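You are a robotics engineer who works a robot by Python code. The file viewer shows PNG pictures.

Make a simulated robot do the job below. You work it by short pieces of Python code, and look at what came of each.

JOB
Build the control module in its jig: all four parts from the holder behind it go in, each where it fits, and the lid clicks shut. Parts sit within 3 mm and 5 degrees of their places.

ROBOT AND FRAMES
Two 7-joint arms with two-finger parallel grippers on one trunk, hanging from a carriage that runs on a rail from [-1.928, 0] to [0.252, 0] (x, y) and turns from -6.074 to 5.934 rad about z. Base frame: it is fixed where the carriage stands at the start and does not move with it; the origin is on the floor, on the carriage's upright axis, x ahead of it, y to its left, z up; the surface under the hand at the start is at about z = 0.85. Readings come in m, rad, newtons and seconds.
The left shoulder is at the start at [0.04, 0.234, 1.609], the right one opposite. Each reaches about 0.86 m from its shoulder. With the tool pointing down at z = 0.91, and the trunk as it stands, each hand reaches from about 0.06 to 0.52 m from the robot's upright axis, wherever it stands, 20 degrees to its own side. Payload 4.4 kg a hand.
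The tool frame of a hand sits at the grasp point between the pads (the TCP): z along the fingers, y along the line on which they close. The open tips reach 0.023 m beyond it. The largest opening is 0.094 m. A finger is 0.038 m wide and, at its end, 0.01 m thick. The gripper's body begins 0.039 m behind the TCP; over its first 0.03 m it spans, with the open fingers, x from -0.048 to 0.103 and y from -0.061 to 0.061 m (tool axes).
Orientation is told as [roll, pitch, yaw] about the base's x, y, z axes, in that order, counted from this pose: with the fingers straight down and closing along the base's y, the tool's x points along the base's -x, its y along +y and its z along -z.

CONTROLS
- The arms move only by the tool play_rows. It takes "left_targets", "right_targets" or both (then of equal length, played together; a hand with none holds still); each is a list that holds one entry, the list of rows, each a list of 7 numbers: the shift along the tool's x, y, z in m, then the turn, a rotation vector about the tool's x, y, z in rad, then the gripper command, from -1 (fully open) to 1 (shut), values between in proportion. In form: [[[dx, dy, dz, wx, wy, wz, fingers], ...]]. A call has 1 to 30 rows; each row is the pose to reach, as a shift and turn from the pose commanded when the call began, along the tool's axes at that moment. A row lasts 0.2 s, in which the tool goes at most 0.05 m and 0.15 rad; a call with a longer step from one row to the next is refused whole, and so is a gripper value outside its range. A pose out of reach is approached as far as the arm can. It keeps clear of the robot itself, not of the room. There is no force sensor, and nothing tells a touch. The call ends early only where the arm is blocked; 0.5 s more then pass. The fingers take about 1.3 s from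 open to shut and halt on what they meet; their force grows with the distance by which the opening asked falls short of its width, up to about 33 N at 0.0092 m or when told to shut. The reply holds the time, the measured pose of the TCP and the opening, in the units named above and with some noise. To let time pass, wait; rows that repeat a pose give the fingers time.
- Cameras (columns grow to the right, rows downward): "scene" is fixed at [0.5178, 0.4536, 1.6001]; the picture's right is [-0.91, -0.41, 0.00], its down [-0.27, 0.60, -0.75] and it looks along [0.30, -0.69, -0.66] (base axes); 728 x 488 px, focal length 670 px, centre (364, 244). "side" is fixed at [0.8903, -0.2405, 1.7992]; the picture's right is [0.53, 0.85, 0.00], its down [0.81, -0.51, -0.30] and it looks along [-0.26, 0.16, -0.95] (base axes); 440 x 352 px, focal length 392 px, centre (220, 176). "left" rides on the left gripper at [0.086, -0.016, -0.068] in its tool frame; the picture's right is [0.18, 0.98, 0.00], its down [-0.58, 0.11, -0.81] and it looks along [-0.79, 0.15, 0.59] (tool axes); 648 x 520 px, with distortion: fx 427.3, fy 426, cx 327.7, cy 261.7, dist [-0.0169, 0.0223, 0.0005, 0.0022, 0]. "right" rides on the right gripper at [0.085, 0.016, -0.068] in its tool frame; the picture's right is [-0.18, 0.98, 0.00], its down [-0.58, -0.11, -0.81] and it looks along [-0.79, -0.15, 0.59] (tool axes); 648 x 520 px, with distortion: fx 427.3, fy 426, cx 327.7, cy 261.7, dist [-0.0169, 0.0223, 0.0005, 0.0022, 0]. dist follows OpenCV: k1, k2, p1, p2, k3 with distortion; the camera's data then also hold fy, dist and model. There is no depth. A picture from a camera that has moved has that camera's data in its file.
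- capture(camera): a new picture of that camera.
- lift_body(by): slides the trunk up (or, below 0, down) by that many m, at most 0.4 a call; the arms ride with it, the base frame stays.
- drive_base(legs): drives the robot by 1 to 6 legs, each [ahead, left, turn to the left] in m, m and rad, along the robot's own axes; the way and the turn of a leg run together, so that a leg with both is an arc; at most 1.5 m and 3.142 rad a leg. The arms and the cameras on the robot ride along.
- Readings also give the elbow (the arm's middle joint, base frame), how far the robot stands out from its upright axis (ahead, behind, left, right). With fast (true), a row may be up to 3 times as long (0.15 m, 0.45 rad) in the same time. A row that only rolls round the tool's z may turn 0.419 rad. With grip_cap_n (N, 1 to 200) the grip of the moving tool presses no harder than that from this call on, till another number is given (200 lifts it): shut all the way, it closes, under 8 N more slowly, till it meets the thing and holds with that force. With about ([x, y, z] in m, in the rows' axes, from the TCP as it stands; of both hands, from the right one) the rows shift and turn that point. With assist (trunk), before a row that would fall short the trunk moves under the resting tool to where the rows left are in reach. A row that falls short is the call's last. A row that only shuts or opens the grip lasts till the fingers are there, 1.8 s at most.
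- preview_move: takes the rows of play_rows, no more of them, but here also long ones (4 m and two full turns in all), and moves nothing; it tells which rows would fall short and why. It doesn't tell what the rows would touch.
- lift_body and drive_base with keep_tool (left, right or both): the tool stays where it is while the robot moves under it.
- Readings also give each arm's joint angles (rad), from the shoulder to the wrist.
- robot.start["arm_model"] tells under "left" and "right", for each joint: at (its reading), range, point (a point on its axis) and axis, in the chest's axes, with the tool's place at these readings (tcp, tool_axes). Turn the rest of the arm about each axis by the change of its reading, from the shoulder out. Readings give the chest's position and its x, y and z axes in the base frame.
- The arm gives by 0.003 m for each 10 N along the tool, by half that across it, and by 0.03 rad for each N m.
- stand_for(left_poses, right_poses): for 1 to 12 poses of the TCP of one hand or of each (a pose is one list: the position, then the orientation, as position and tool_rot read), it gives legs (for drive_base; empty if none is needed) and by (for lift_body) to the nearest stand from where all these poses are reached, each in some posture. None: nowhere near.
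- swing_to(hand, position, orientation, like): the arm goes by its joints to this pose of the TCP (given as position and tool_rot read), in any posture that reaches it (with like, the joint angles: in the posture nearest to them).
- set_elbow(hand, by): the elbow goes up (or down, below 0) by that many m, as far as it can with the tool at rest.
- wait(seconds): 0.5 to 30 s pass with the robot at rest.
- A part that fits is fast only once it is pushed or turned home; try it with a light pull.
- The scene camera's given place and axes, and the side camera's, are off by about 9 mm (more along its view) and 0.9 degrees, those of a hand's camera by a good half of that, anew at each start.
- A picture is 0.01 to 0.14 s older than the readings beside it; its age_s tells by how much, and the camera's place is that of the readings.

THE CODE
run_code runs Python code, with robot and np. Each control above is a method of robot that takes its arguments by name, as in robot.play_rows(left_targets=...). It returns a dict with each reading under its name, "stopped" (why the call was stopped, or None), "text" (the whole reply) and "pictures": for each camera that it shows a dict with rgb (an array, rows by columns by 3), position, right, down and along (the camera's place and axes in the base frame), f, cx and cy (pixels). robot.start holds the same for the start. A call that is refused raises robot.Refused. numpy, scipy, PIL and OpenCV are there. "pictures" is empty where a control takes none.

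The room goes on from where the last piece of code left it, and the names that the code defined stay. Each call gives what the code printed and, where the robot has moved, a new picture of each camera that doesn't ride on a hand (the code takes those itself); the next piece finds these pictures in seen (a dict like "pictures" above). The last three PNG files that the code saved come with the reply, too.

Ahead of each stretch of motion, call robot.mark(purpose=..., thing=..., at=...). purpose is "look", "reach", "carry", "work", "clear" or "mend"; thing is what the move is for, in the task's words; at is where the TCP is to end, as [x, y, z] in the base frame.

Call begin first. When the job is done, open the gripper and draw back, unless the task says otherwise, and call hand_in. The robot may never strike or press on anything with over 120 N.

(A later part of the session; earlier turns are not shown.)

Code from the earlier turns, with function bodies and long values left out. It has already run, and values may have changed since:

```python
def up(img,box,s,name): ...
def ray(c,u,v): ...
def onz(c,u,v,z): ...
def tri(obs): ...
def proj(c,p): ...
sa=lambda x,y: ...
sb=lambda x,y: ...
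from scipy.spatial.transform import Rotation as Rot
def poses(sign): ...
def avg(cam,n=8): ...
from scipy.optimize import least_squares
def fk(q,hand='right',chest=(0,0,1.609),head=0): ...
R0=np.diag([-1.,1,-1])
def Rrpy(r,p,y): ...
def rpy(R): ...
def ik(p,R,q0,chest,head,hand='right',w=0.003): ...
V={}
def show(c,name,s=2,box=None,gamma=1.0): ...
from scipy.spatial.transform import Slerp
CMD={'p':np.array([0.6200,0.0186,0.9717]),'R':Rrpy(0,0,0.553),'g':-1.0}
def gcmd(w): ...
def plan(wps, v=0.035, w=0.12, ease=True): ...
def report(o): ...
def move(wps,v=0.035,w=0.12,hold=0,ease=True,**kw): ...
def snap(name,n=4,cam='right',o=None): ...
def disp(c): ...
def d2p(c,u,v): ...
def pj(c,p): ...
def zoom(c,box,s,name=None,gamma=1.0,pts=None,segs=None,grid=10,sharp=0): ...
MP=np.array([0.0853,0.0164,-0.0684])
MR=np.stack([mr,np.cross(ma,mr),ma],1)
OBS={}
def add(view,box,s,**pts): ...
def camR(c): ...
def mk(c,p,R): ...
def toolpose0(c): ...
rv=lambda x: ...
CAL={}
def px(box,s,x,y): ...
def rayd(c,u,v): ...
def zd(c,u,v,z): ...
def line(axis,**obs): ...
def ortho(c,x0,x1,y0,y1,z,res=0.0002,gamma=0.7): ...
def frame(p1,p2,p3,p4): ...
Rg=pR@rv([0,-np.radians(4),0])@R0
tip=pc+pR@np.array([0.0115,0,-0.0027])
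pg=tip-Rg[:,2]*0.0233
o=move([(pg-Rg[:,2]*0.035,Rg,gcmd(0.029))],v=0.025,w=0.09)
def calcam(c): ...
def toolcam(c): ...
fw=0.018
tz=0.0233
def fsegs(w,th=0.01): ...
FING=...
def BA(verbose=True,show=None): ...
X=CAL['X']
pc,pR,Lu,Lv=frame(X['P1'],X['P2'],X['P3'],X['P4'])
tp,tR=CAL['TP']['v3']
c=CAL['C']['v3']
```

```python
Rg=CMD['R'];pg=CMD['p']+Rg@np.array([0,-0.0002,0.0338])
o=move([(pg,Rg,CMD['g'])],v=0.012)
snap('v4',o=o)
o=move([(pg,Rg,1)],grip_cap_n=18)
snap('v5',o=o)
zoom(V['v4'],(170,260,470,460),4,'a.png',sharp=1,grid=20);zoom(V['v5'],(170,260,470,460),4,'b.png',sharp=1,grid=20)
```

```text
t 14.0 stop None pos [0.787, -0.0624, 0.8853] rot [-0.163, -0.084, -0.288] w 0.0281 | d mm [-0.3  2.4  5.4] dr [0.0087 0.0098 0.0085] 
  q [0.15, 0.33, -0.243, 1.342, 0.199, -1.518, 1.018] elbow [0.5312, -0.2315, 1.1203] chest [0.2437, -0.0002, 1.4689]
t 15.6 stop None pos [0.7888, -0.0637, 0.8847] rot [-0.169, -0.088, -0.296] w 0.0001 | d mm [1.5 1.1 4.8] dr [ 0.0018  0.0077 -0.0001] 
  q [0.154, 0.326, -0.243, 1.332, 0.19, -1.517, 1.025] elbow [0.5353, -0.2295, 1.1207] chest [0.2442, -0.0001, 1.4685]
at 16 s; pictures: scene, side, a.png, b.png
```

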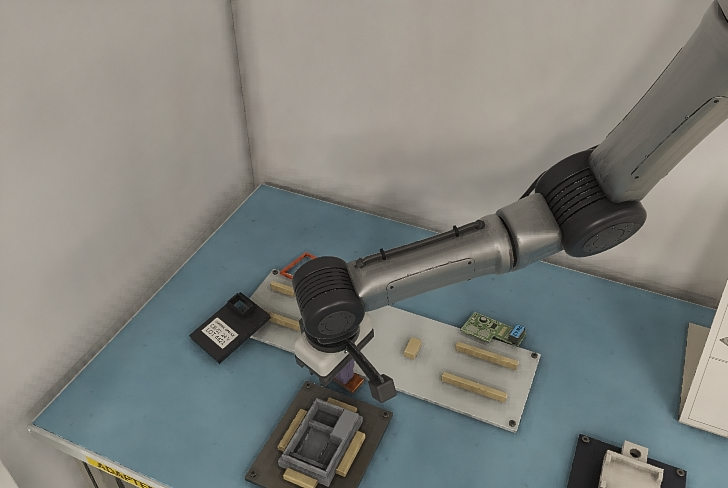

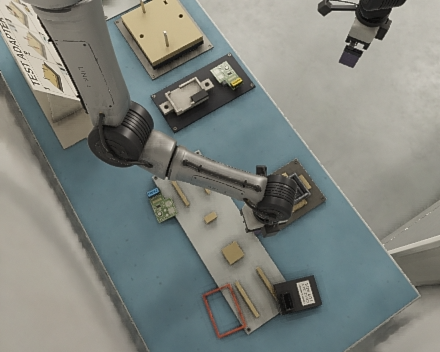

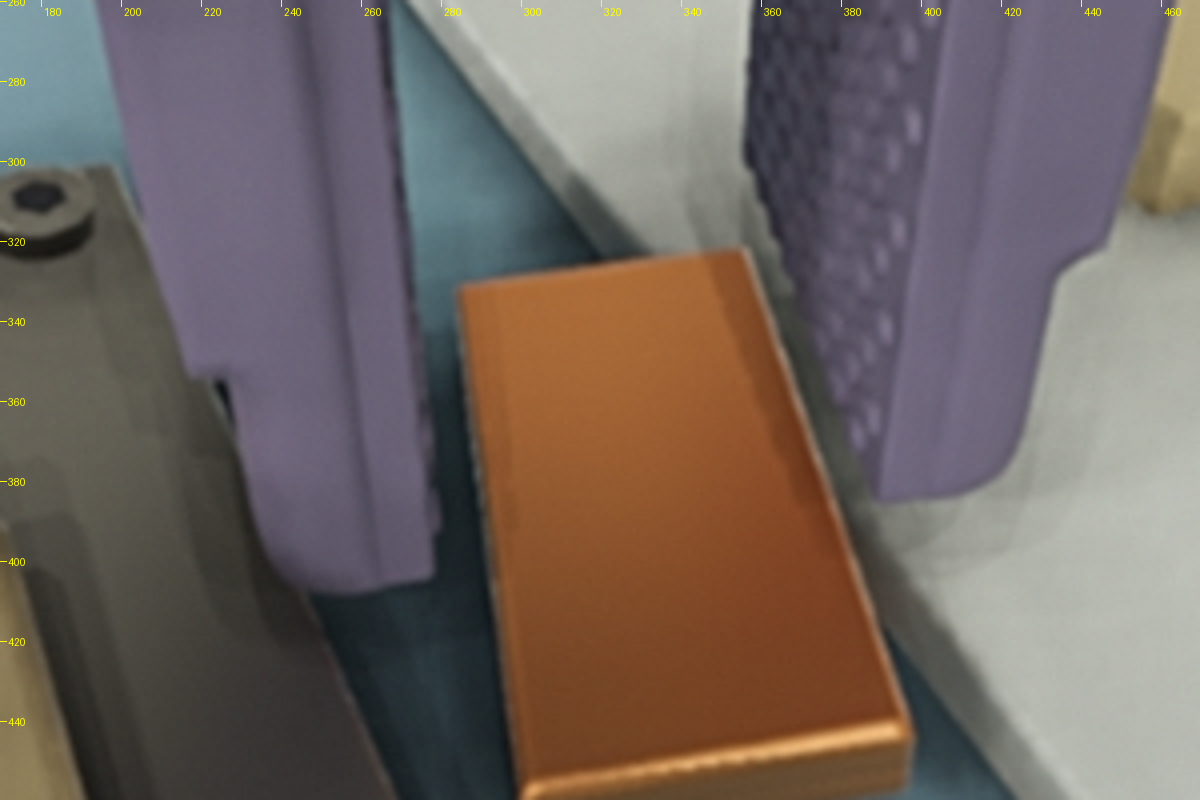

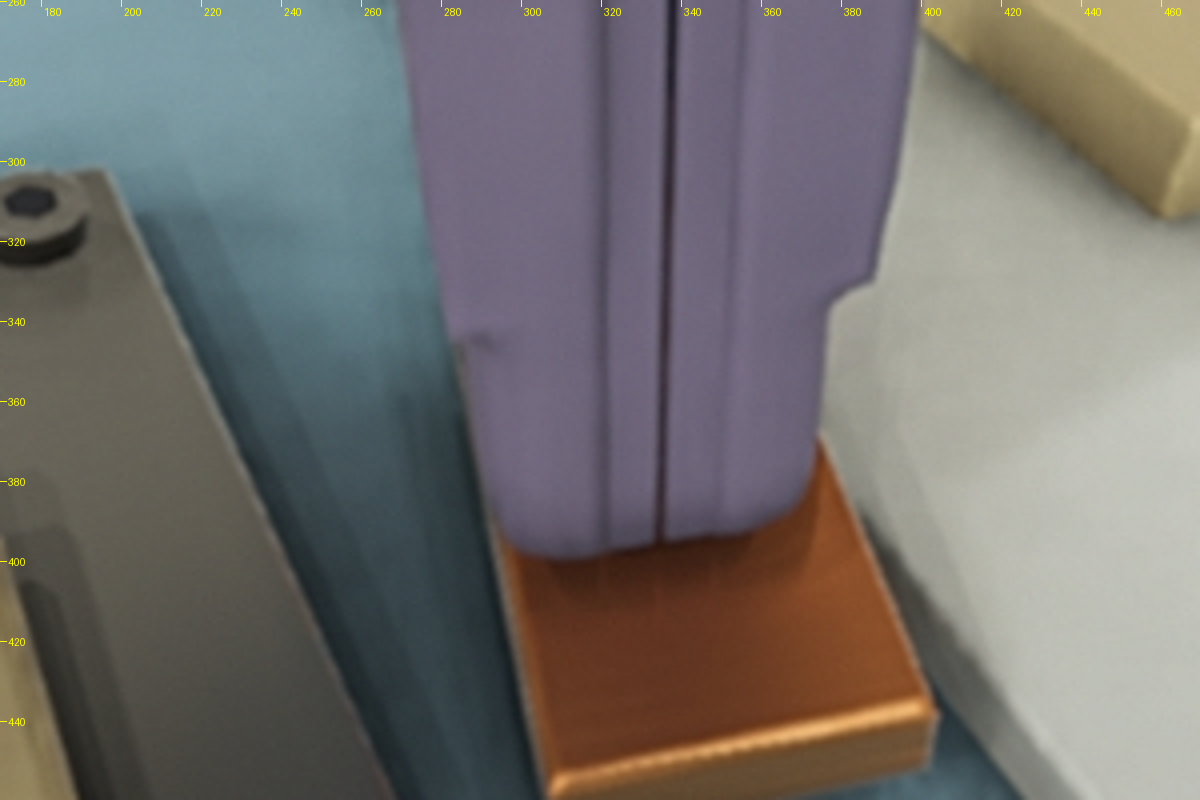

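```python
add('v4',(170,260),4,J2=(39,197),PC2=(112,166),P1=(459,288),P2=(748,247),P3=(519,795),P4=(916,731))
add('v5',(170,260),4,J2=(30,201),PC2=(104,169))
BA(['v3','v4','v5'],show='PJ')
X=CAL['X'];pc,pR,Lu,Lv=frame(X['P1'],X['P2'],X['P3'],X['P4']);print(pc,np.degrees(Rot.from_matrix(pR).as_euler('xyz')),Lu,Lv)
for v,w in (('v4',0.0281),('v5',0)):
    tp,tR=CAL['TP'][v];print(v,'tool',tp,rpy(tR))
    print('pad in tool',[tR.T@(X[k]-tp) for k in ['P1','P2','P3','P4']])
    for y in (w/2,w/2+0.01,-w/2,-w/2-0.01): print(y,tp+tR@np.array([0.019,y,0.023]))
segs=[(X['PC2'],X['PC4']),(X['P1'],X['P3']),(X['P2'],X['P4']),(X['P3'],X['P4']),(X['P1'],X['P2'])]
zoom(CAL['C']['v4'],(120,260,470,520),4,'a.png',sharp=1,grid=20,segs=segs,gamma=0.7);zoom(CAL['C']['v5'],(120,260,470,520),4,'b.png',sharp=1,grid=20,segs=segs,gamma=0.7)
```

```text
cost 35.69058938011613 291 mount [ 0.0007 -0.0004 -0.0032 -0.0077  0.0075  0.     -0.001   0.0007  0.0001] sd [0.0005 0.0003 0.0007 0.0019 0.0024 0.0019 0.0002 0.0002 0.0005]
v3 [ 0.0002  0.     -0.0004  0.0009  0.0011 -0.0002] {'P1': [-0.1, 0.2], 'P2': [0.2, 0.2], 'P3': [-0.2, -0.1], 'P4': [0.1, -0.5], 'J2': [0.1, 0.0], 'PC2': [-0.2, 0.3], 'H2': [-0.2, -0.1], 'G2': [-0.1, 0.4]}
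v4 [-0.     -0.0001  0.0003 -0.0001  0.      0.0008] {'J2': [-0.1, 0.0], 'PC2': [0.1, -0.1], 'P1': [-0.1, -0.2], 'P2': [-0.2, 0.1], 'P3': [0.4, 0.1], 'P4': [0.1, -0.1]}
v5 [-0.0001  0.0001 -0.0001 -0.      0.0001  0.    ] {'J2': [-0.0, 0.0], 'PC2': [0.1, -0.0]}
F [[-0.8, 0.4], [0.1, 0.4], [-0.1, 0.4], [-0.3, 0.0], [0.2, 0.1], [0.7, -0.6], [0.4, -1.1]]
J1 [0.8207 0.1118 0.8594] [1.1 0.5 1.1]
J2 [ 0.8201 -0.0325  0.8598] [0.9 0.4 1. ]
J3 [0.7062 0.1119 0.8597] [0.9 0.6 1.2]
J4 [ 0.7058 -0.0321  0.8605] [0.7 0.3 1.1]
P1 [ 0.8008 -0.0607  0.8587] [1.  0.6 1.1]
P2 [ 0.7935 -0.0826  0.863 ] [0.9 0.6 1. ]
P3 [ 0.7597 -0.0471  0.8565] [0.8 0.5 1.2]
P4 [ 0.7522 -0.0696  0.8605] [0.7 0.6 1.1]
PC1 [0.8284 0.1196 0.8556] [1.4 0.7 1.6]
PC2 [ 0.828  -0.0402  0.8558] [1.2 0.5 1.2]
PC3 [0.6991 0.1198 0.8556] [1.5 1.2 2.1]
PC4 [ 0.6984 -0.0397  0.8574] [0.8 0.4 1.4]
[ 0.7766 -0.065   0.8597] [-10.1693  -3.0773 -17.8433] 0.04335120176460665 0.023744597804833303
v4 tool [ 0.7867 -0.0626  0.8857] [-0.1622 -0.0831 -0.287 ]
pad in tool [array([-0.0107,  0.0103,  0.0267]), array([-0.0102, -0.0132,  0.0261]), array([0.0326, 0.0114, 0.0251]), array([ 0.0331, -0.0126,  0.0249])]
0.01405 [ 0.7734 -0.0481  0.8593]
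0.024050000000000002 [ 0.7764 -0.0387  0.8576]
-0.01405 [ 0.7652 -0.0746  0.8638]
-0.024050000000000002 [ 0.7623 -0.084   0.8654]
v5 tool [ 0.7888 -0.0633  0.8843] [-0.1689 -0.0882 -0.2957]
pad in tool [array([-0.0085,  0.0103,  0.0251]), array([-0.0082, -0.0131,  0.0246]), array([0.0348, 0.0111, 0.0233]), array([ 0.0351, -0.013 ,  0.0233])]
0.0 [ 0.7715 -0.062   0.86  ]
0.01 [ 0.7745 -0.0527  0.8583]
0.0 [ 0.7715 -0.062   0.86  ]
-0.01 [ 0.7684 -0.0714  0.8617]
at 16 s; pictures: a.png, b.png
```

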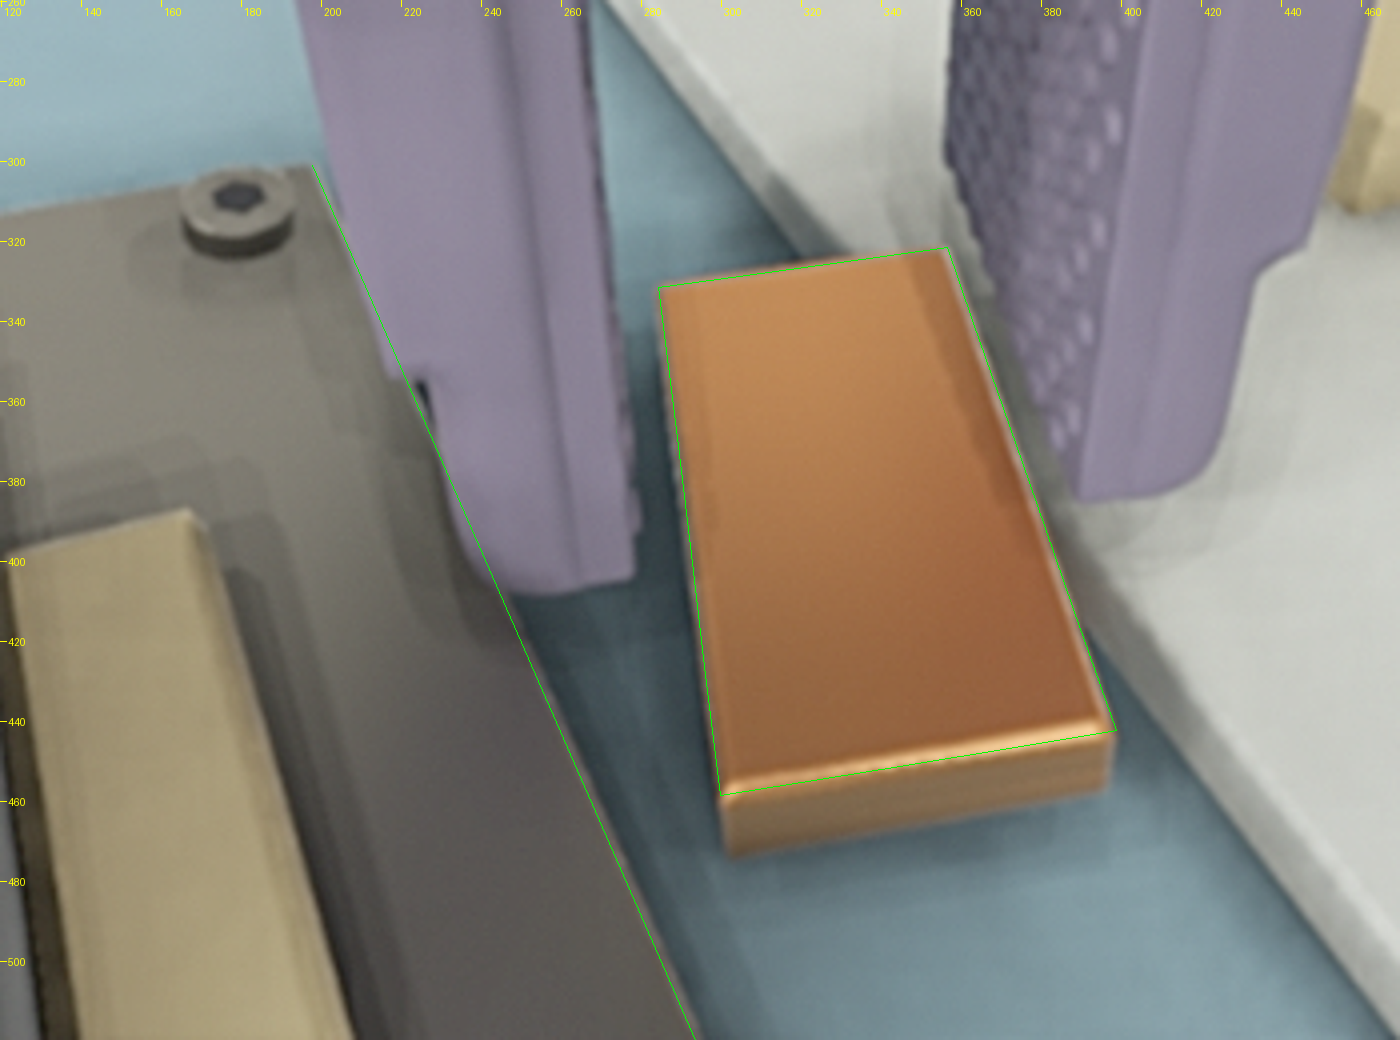

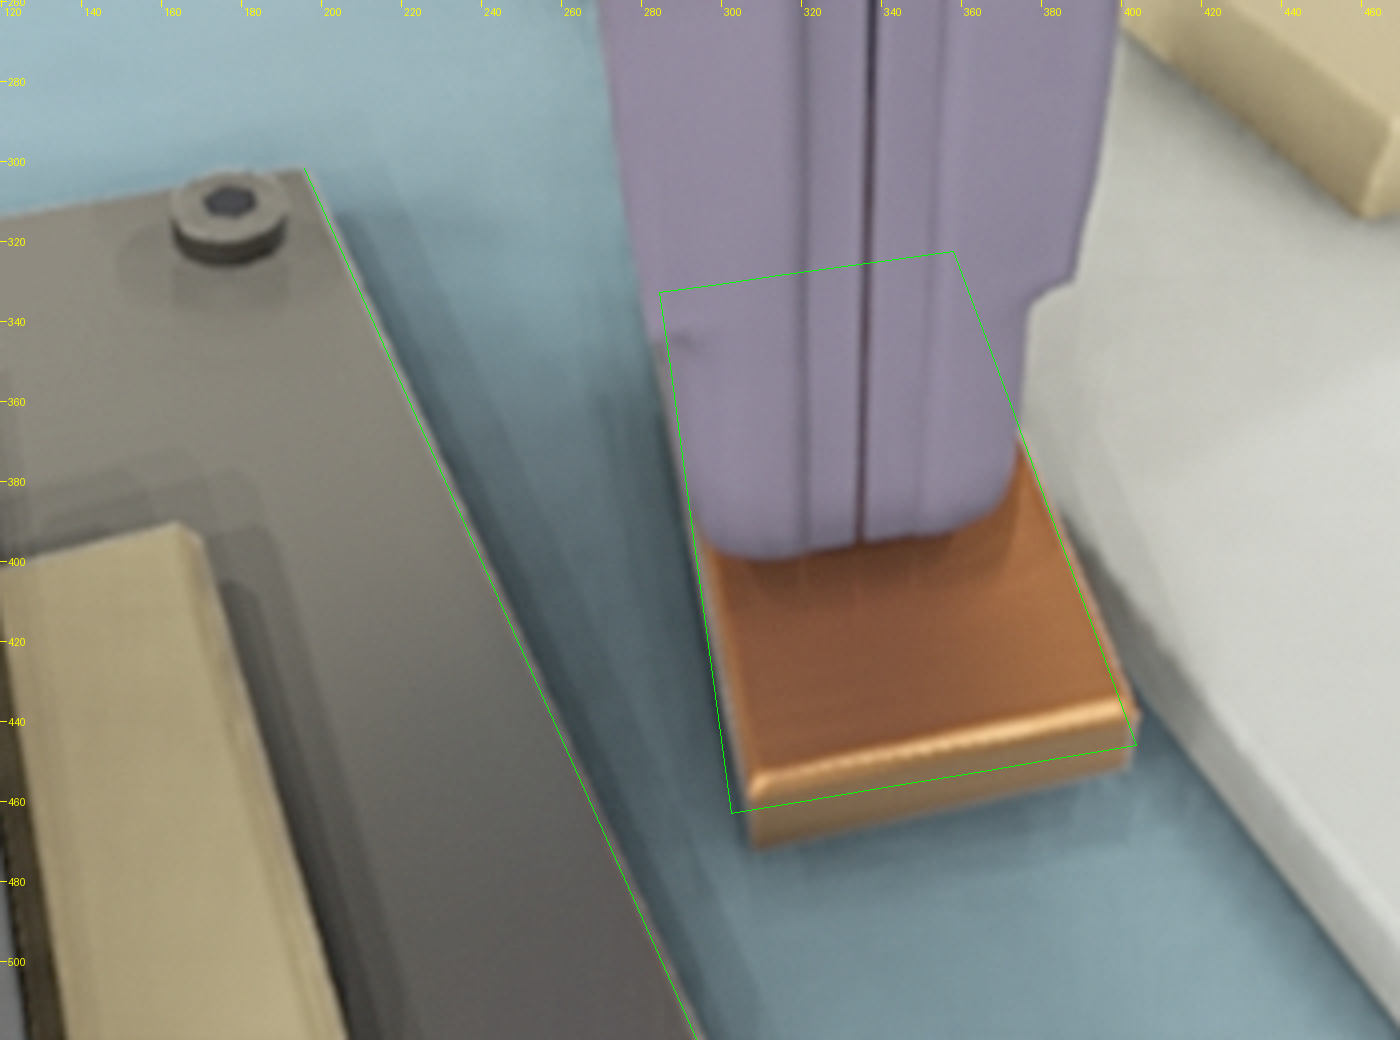

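```python
robot.mark(purpose='mend',thing='orange pad',at=(CMD['p']+np.array([0.005,-0.003,0])).tolist())
Rg=pR@rv([0,-np.radians(4),0])@R0
p1=CMD['p']+np.array([0,0,0.010]);p2=CMD['p']+pR[:,0]*0.005+np.array([0,-0.0005,0.012])
o=move([(p1,CMD['R'],1),(p2,Rg,gcmd(0.028))],v=0.008,hold=1)
snap('v6',o=o)
zoom(calcam(V['v6']),(120,260,470,520),4,'a.png',sharp=1,grid=20,segs=segs,gamma=0.7)
```

```text
t 16.6 stop None pos [0.7935, -0.067, 0.8925] rot [-0.181, -0.12, -0.297] w 0.028 | d mm [ 1.5 -0.2  0.3] dr [-0.0016  0.003   0.0017] 
  q [0.152, 0.337, -0.246, 1.358, 0.169, -1.529, 1.035] elbow [0.5323, -0.232, 1.1233] chest [0.2438, -0.0001, 1.4684]
at 17 s; pictures: scene, side, a.png
```

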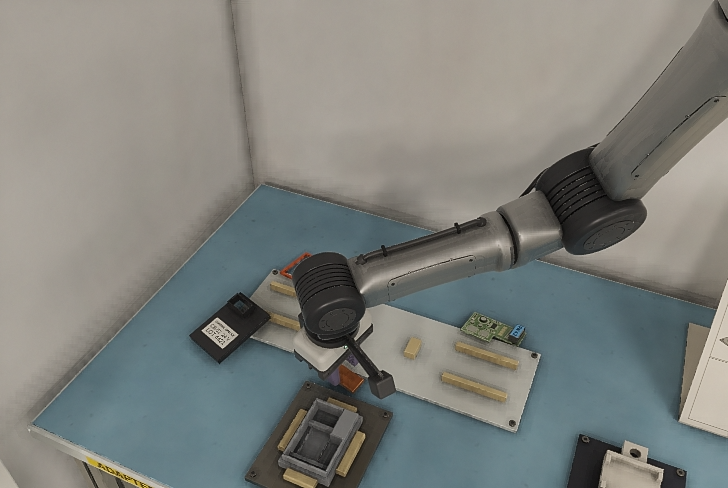

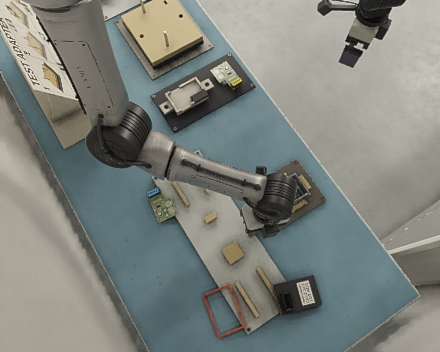

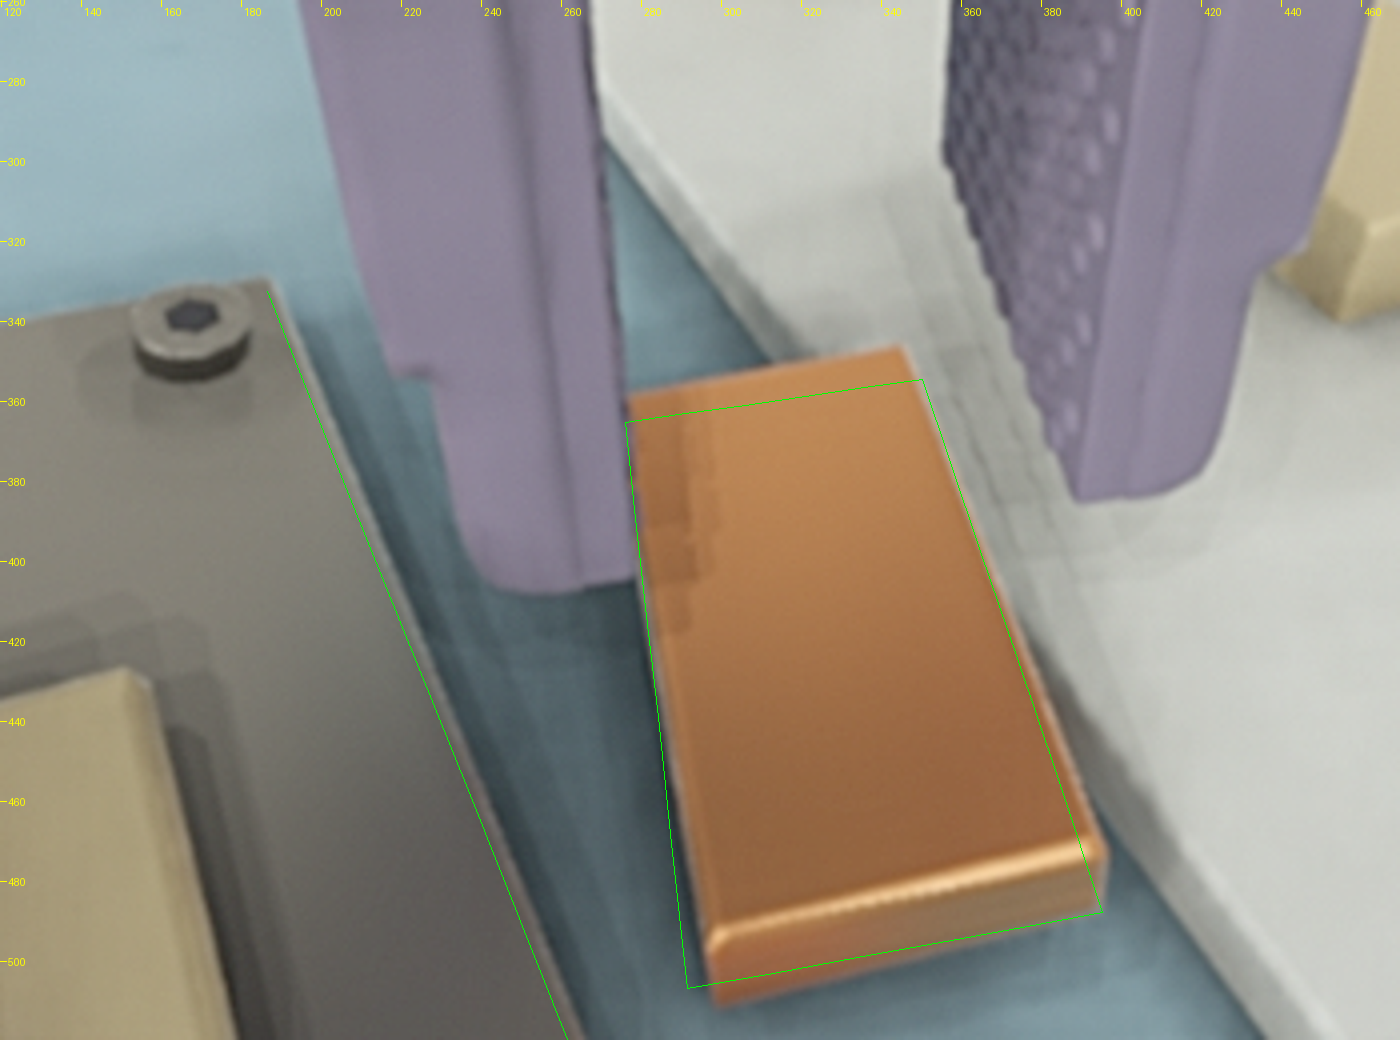

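```python
add('v6',(120,260),4,J2=(192,316),PC2=(271,278))
BA(['v6'],show='')
def fitpose(model,obs,p0,Rp0,sp=(0.003,0.003,0.001),sr=(0.03,0.03,0.1),spx=0.6):
    # obs: list of (cam,{name:(u,v)})
    def f(x):
        R=rv(x[3:])@Rp0;p=p0+x[:3];r=[x[:3]/np.array(sp),x[3:]/np.array(sr)]
        for c,d in obs: r.append(((pj(c,[p+R@np.array(model[k]) for k in d])-np.array(list(d.values())))/spx).ravel())
        return np.concatenate(r)
    s=least_squares(f,np.zeros(6),x_scale=0.001);sd=np.sqrt(np.diag(np.linalg.inv(s.jac.T@s.jac)))
    p,R=p0+s.x[:3],rv(s.x[3:])@Rp0
    print('pose',p,np.degrees(Rot.from_matrix(R).as_euler('xyz')).round(2),'sd',(sd[:3]*1000).round(2),np.degrees(sd[3:]).round(2),'res',(s.fun[6:]*spx).round(1))
    return p,R
a,b=0.0217,0.0119
PADM={'P1':(a,b,0),'P2':(a,-b,0),'P3':(-a,b,0),'P4':(-a,-b,0),'P3b':(-a,b,-0.006),'P4b':(-a,-b,-0.006)}
def pts(box,s,**k): return {n:px(box,s,*q) for n,q in k.items()}
pc2,pR2=fitpose(PADM,[(CAL['C']['v6'],pts((120,260),4,P1=(626,397),P2=(901,344),P3=(706,942),P4=(1110,847),P3b=(715,1010),P4b=(1104,912)))],pc,pR,sp=(0.003,0.003,0.0005))
tp,tR=CAL['TP']['v6'];print('tool',tp,rpy(tR),'cmd',CMD['p'],rpy(CMD['R']))
print('pad in tool',[tR.T@(pc2+pR2@np.array(PADM[k])-tp) for k in ['P1','P2','P3','P4']])
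for y in (.014,.024,-.014,-.024): print(y,tp+tR@np.array([0.019,y,0.023]))
```

```text
cost 37.35915516582804 301 mount [ 0.0008 -0.0003 -0.0033 -0.0084  0.0075 -0.0001 -0.001   0.0007  0.0001] sd [0.0005 0.0003 0.0007 0.0019 0.0023 0.0019 0.0002 0.0002 0.0005]
v6 [-0.0004  0.0002 -0.0006 -0.0001  0.0004  0.0003] {'J2': [0.0, 0.0], 'PC2': [-0.3, 0.2]}
F [[-0.8, 0.4], [-0.0, 0.4], [-0.1, 0.4], [-0.3, -0.0], [0.2, 0.1], [0.7, -0.6], [0.5, -1.1]]
pose [ 0.778  -0.0656  0.8603] [-11.58  -2.49 -15.68] sd [0.19 0.18 0.3 ] [0.55 0.39 0.24] res [-2.8  0.8  2.8  0.5  0.6  1.1 -0.3  1.   0.  -1.9 -0.3 -1. ]
tool [ 0.7923 -0.0666  0.8916] [-0.1801 -0.1183 -0.2955] cmd [ 0.792  -0.0668  0.8922] [-0.1786 -0.1224 -0.299 ]
pad in tool [array([-0.0037,  0.0147,  0.0312]), array([-0.0045, -0.0091,  0.0308]), array([0.0396, 0.0132, 0.0282]), array([ 0.0387, -0.0106,  0.0277])]
0.014 [ 0.7799 -0.0527  0.8644]
0.024 [ 0.783  -0.0433  0.8626]
-0.014 [ 0.7713 -0.0789  0.8693]
-0.024 [ 0.7683 -0.0882  0.8711]
at 17 s; pictures: none, as the robot has not moved
```

```python
pc2,pR2=fitpose(PADM,[(CAL['C']['v6'],pts((120,260),4,P2=(901,344),P3=(706,942),P4=(1110,847),P3b=(715,1010),P4b=(1104,912)))],pc,pR,sp=(0.003,0.003,0.0005),sr=(0.015,0.015,0.1))
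print('pad in tool',[tR.T@(pc2+pR2@np.array(PADM[k])-tp) for k in ['P1','P2','P3','P4']])
def rect(p,R,a,b,z=0,col=(0,255,0)):
    q=[p+R@np.array(k) for k in [(a,b,z),(a,-b,z),(-a,-b,z),(-a,b,z)]]
    return [(q[i],q[(i+1)%4],col) for i in range(4)]
zoom(CAL['C']['v6'],(120,260,470,520),4,'a.png',sharp=1,grid=20,segs=rect(pc2,pR2,.0217,.0119)+[segs[0]],gamma=0.7)
Rg=pR2@rv([0,-np.radians(4),0])@R0
tip=pc2+pR2@np.array([0.0145,-0.0008,-0.0028]); pg=tip-Rg[:,2]*0.0231
print(pg,rpy(Rg))
for a_ in (1,-1):
    for y in (0.014,0.024,-0.014,-0.024): print(a_,y,pg+Rg@np.array([a_*0.019,y,0.0231]))
```

```text
pose [ 0.7778 -0.065   0.8608] [-10.41  -2.05 -14.69] sd [0.19 0.2  0.32] [0.52 0.44 0.28] res [ 0.4  0.7  0.7  1.4 -0.1  0.6 -0.4 -1.1 -0.6 -1.1]
pad in tool [array([-0.0031,  0.0155,  0.0304]), array([-0.0044, -0.0083,  0.0305]), array([0.0401, 0.0132, 0.0272]), array([ 0.0388, -0.0106,  0.0273])]
[ 0.7903 -0.0653  0.8813] [-0.1825 -0.1044 -0.2437]
1 0.014 [ 0.7768 -0.0521  0.8542]
1 0.024 [ 0.7794 -0.0426  0.8524]
1 -0.014 [ 0.7697 -0.0787  0.8593]
1 -0.024 [ 0.7671 -0.0882  0.8611]
-1 0.014 [ 0.8135 -0.0612  0.8582]
-1 0.024 [ 0.8161 -0.0517  0.8564]
-1 -0.014 [ 0.8064 -0.0878  0.8632]
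-1 -0.024 [ 0.8038 -0.0973  0.865 ]
at 17 s; pictures: a.png
```

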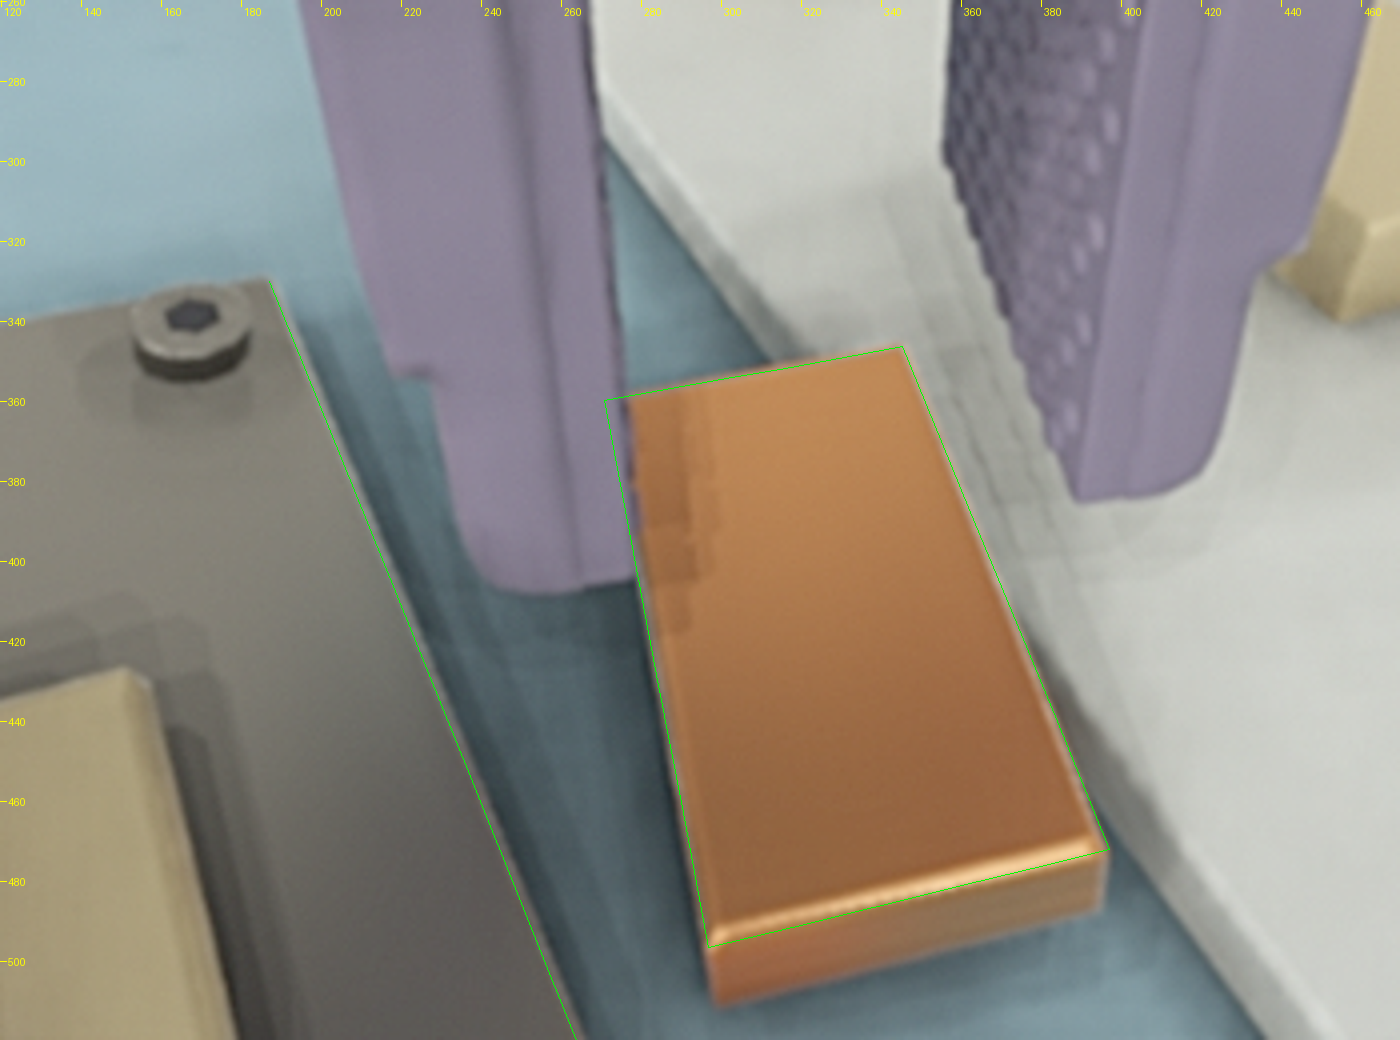

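```python
tip=pc2+pR2@np.array([0.0137,-0.0003,-0.003]); pg=tip-Rg[:,2]*0.0231
robot.mark(purpose='reach',thing='orange pad',at=pg.tolist())
o=move([(pg-Rg[:,2]*0.008,Rg,CMD['g']),(pg,Rg,CMD['g'])],v=0.004,w=0.03)
snap('v7',o=o)
zoom(calcam(V['v7']),(120,260,470,520),4,'a.png',sharp=1,grid=20,segs=rect(pc2,pR2,.0217,.0119)+[segs[0]],gamma=0.7)
```

```text
t 17.9 stop None pos [0.7907, -0.0644, 0.8805] rot [-0.182, -0.106, -0.241] w 0.0282 | d mm [ 1.   0.3 -0.5] dr [ 0.0001 -0.0017  0.0028] 
  q [0.157, 0.333, -0.267, 1.321, 0.175, -1.496, 0.991] elbow [0.5337, -0.231, 1.123] chest [0.2439, -0.0002, 1.4685]
at 18 s; pictures: scene, side, a.png
```

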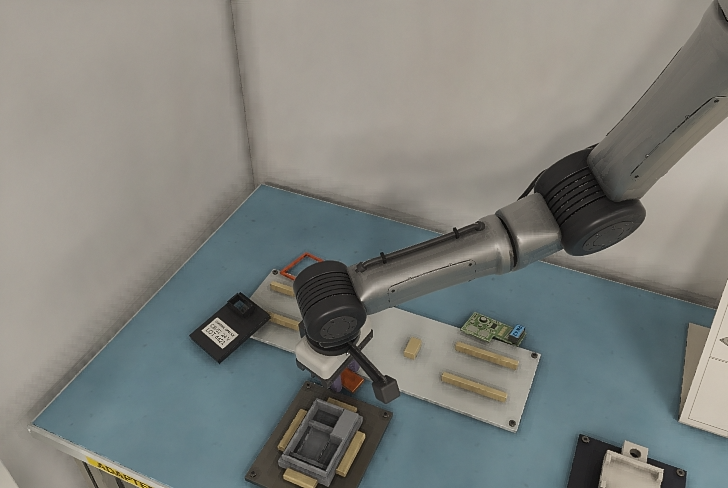

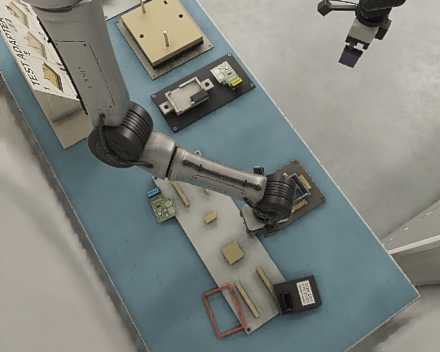

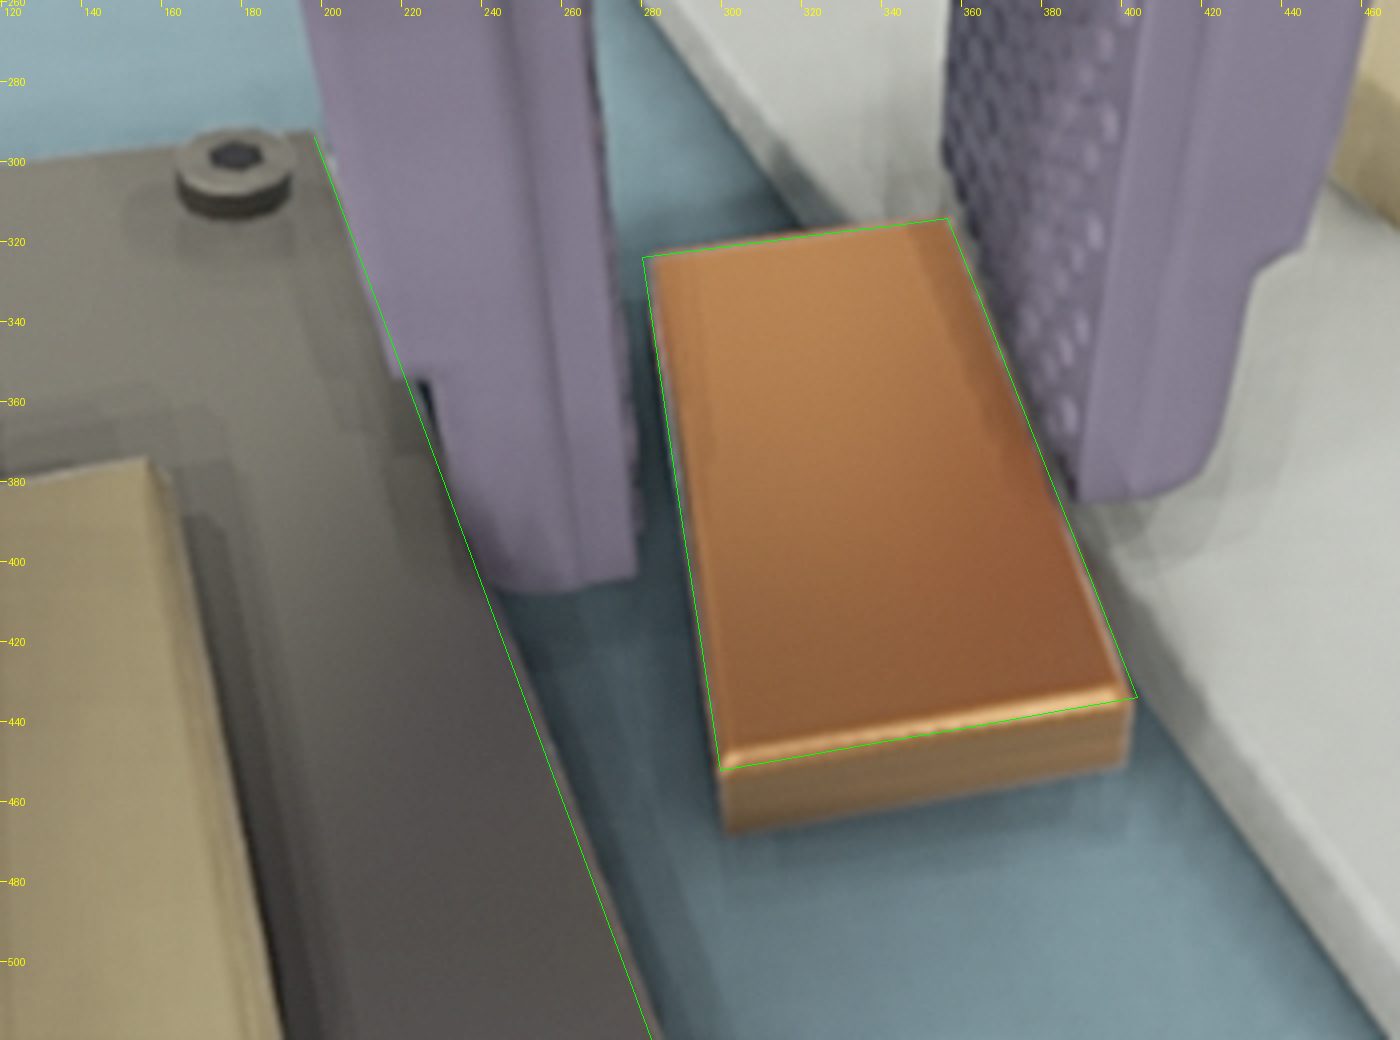

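```python
o=move([(pg,Rg,1)],grip_cap_n=20)
snap('v8',o=o)
assert 0.019<o['right_grip_width']<0.026
robot.mark(purpose='carry',thing='orange pad',at=[0.767,0.061,0.893])
Rp=Rot.from_euler('z',np.pi/2).as_matrix()@rv([0,-np.radians(4),0])@R0
Rm=Slerp([0,1],Rot.from_matrix([Rg,Rp]))
o=move([(pg+[0,0,0.02],Rg,1),(pg+[0,0.008,0.05],Rm(0.12).as_matrix(),1),([0.775,0.0,0.945],Rm(0.7).as_matrix(),1),([0.767,0.025,0.94],Rp,1)],v=[0.015,0.025,0.03,0.03],w=0.13)
snap('v9',o=o)
zoom(V['v8'],(170,260,470,500),4,'a.png',sharp=1,grid=20);show(V['v9'],'b.png')
```

```text
t 18.9 stop None pos [0.7906, -0.0642, 0.8806] rot [-0.182, -0.106, -0.241] w 0.0231 | d mm [ 0.9  0.5 -0.4] dr [ 0.0001 -0.0017  0.0028] 
  q [0.157, 0.333, -0.267, 1.321, 0.175, -1.496, 0.991] elbow [0.5337, -0.231, 1.123] chest [0.2438, -0.0001, 1.4685]
t 22.7 stop None pos [0.768, 0.0247, 0.9397] rot [0.0, -0.071, 1.574] w 0.0231 | d mm [ 1.  -0.3 -0.3] dr [0.0012 0.     0.0032] 
  q [0.333, 0.559, -0.71, 1.511, 0.674, -1.381, -0.473] elbow [0.6077, -0.2671, 1.1686] chest [0.2438, -0.0001, 1.4683]
at 23 s; pictures: scene, side, a.png, b.png
```

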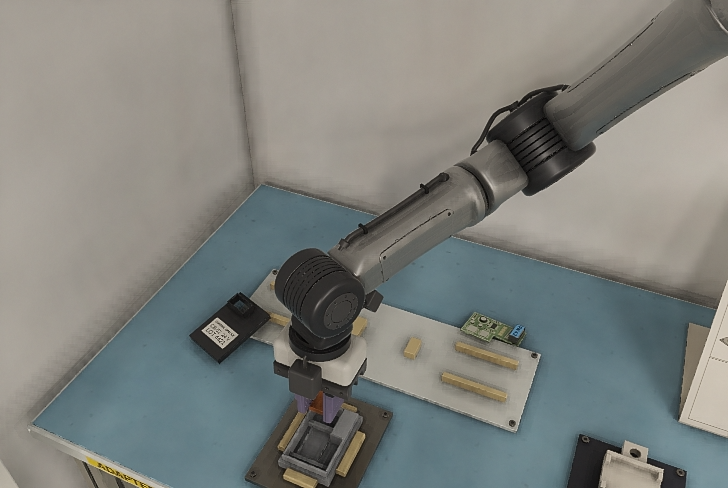

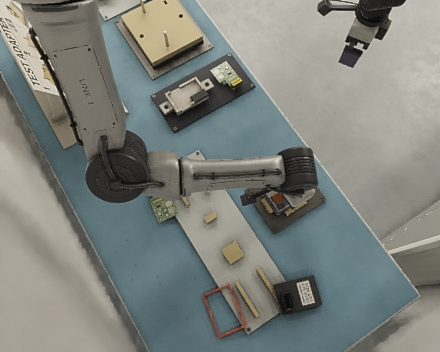

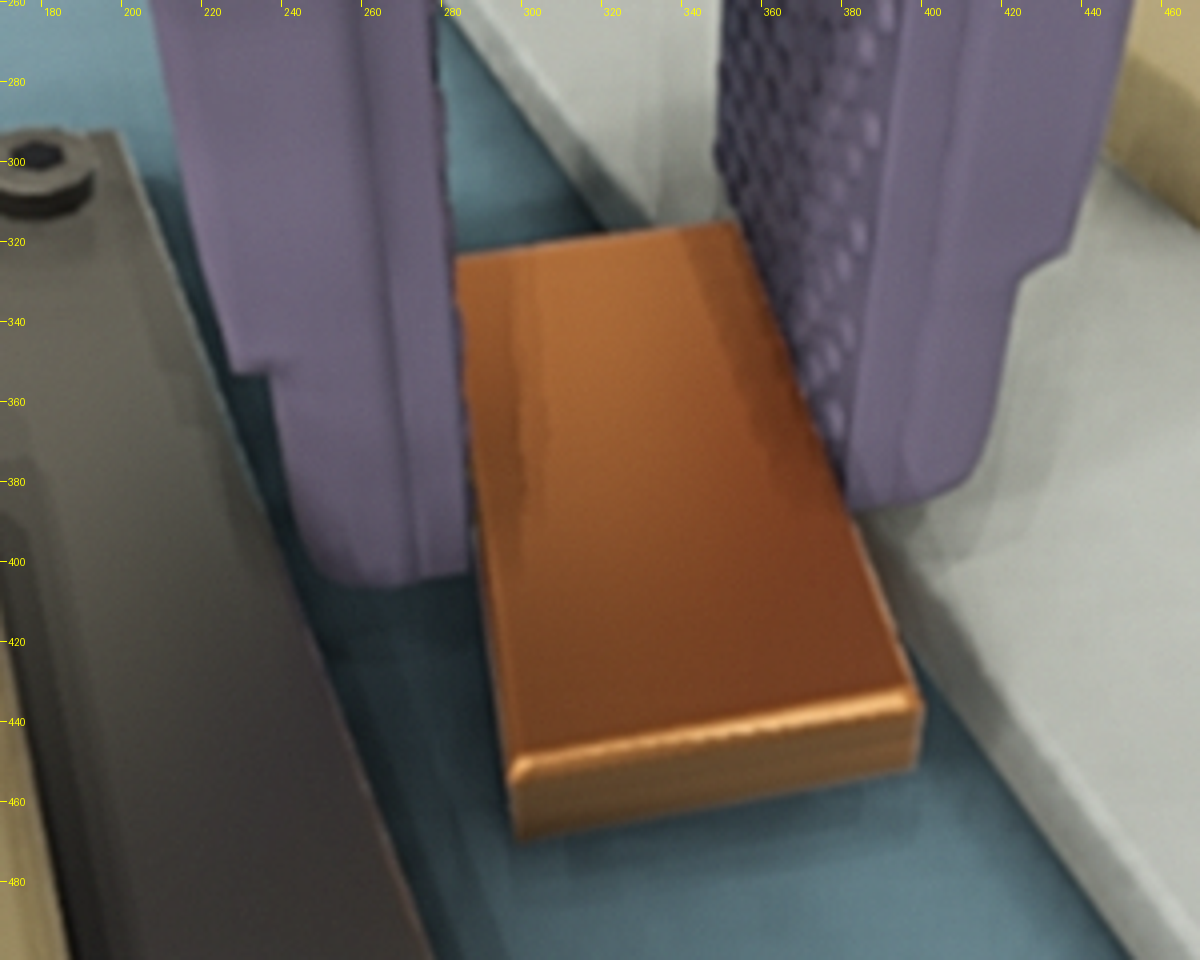

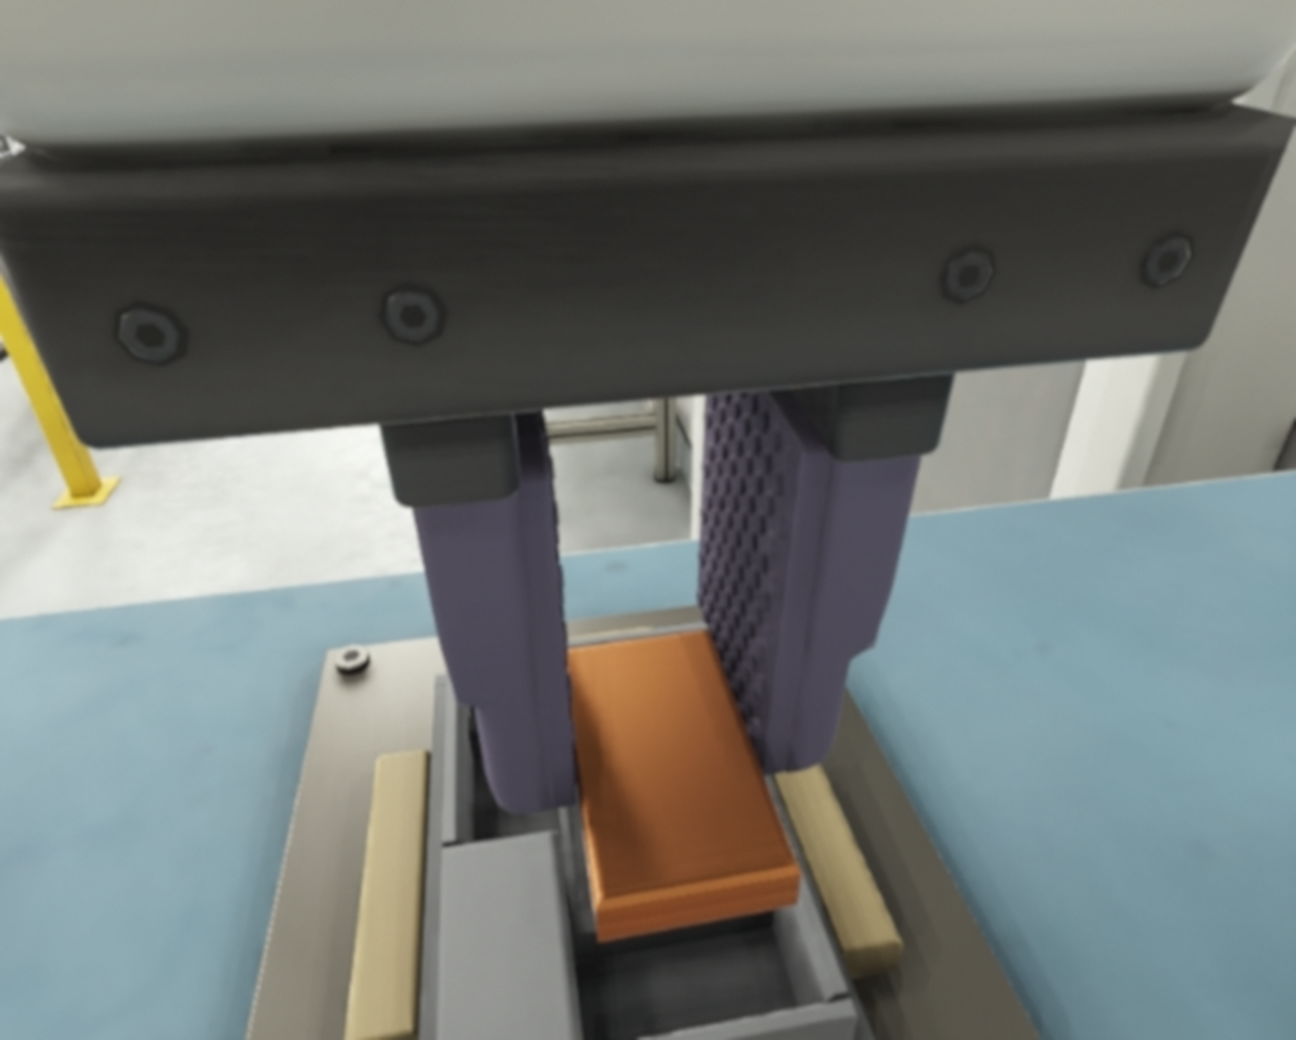

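```python
X=CAL['X'];c=calcam(V['v9'])
zoom(c,(150,300,330,520),6,'a.png',sharp=1,grid=20,pts=[X[k] for k in ['J3','PC3','K1','K2','K3','K4','H2']],gamma=0.8)
zoom(c,(270,300,470,520),6,'b.png',sharp=1,grid=20,pts=[X[k] for k in ['J3','PC3','K1','K2','K3','K4','H2']],gamma=0.8)
```

```text
at 23 s; pictures: a.png, b.png
```

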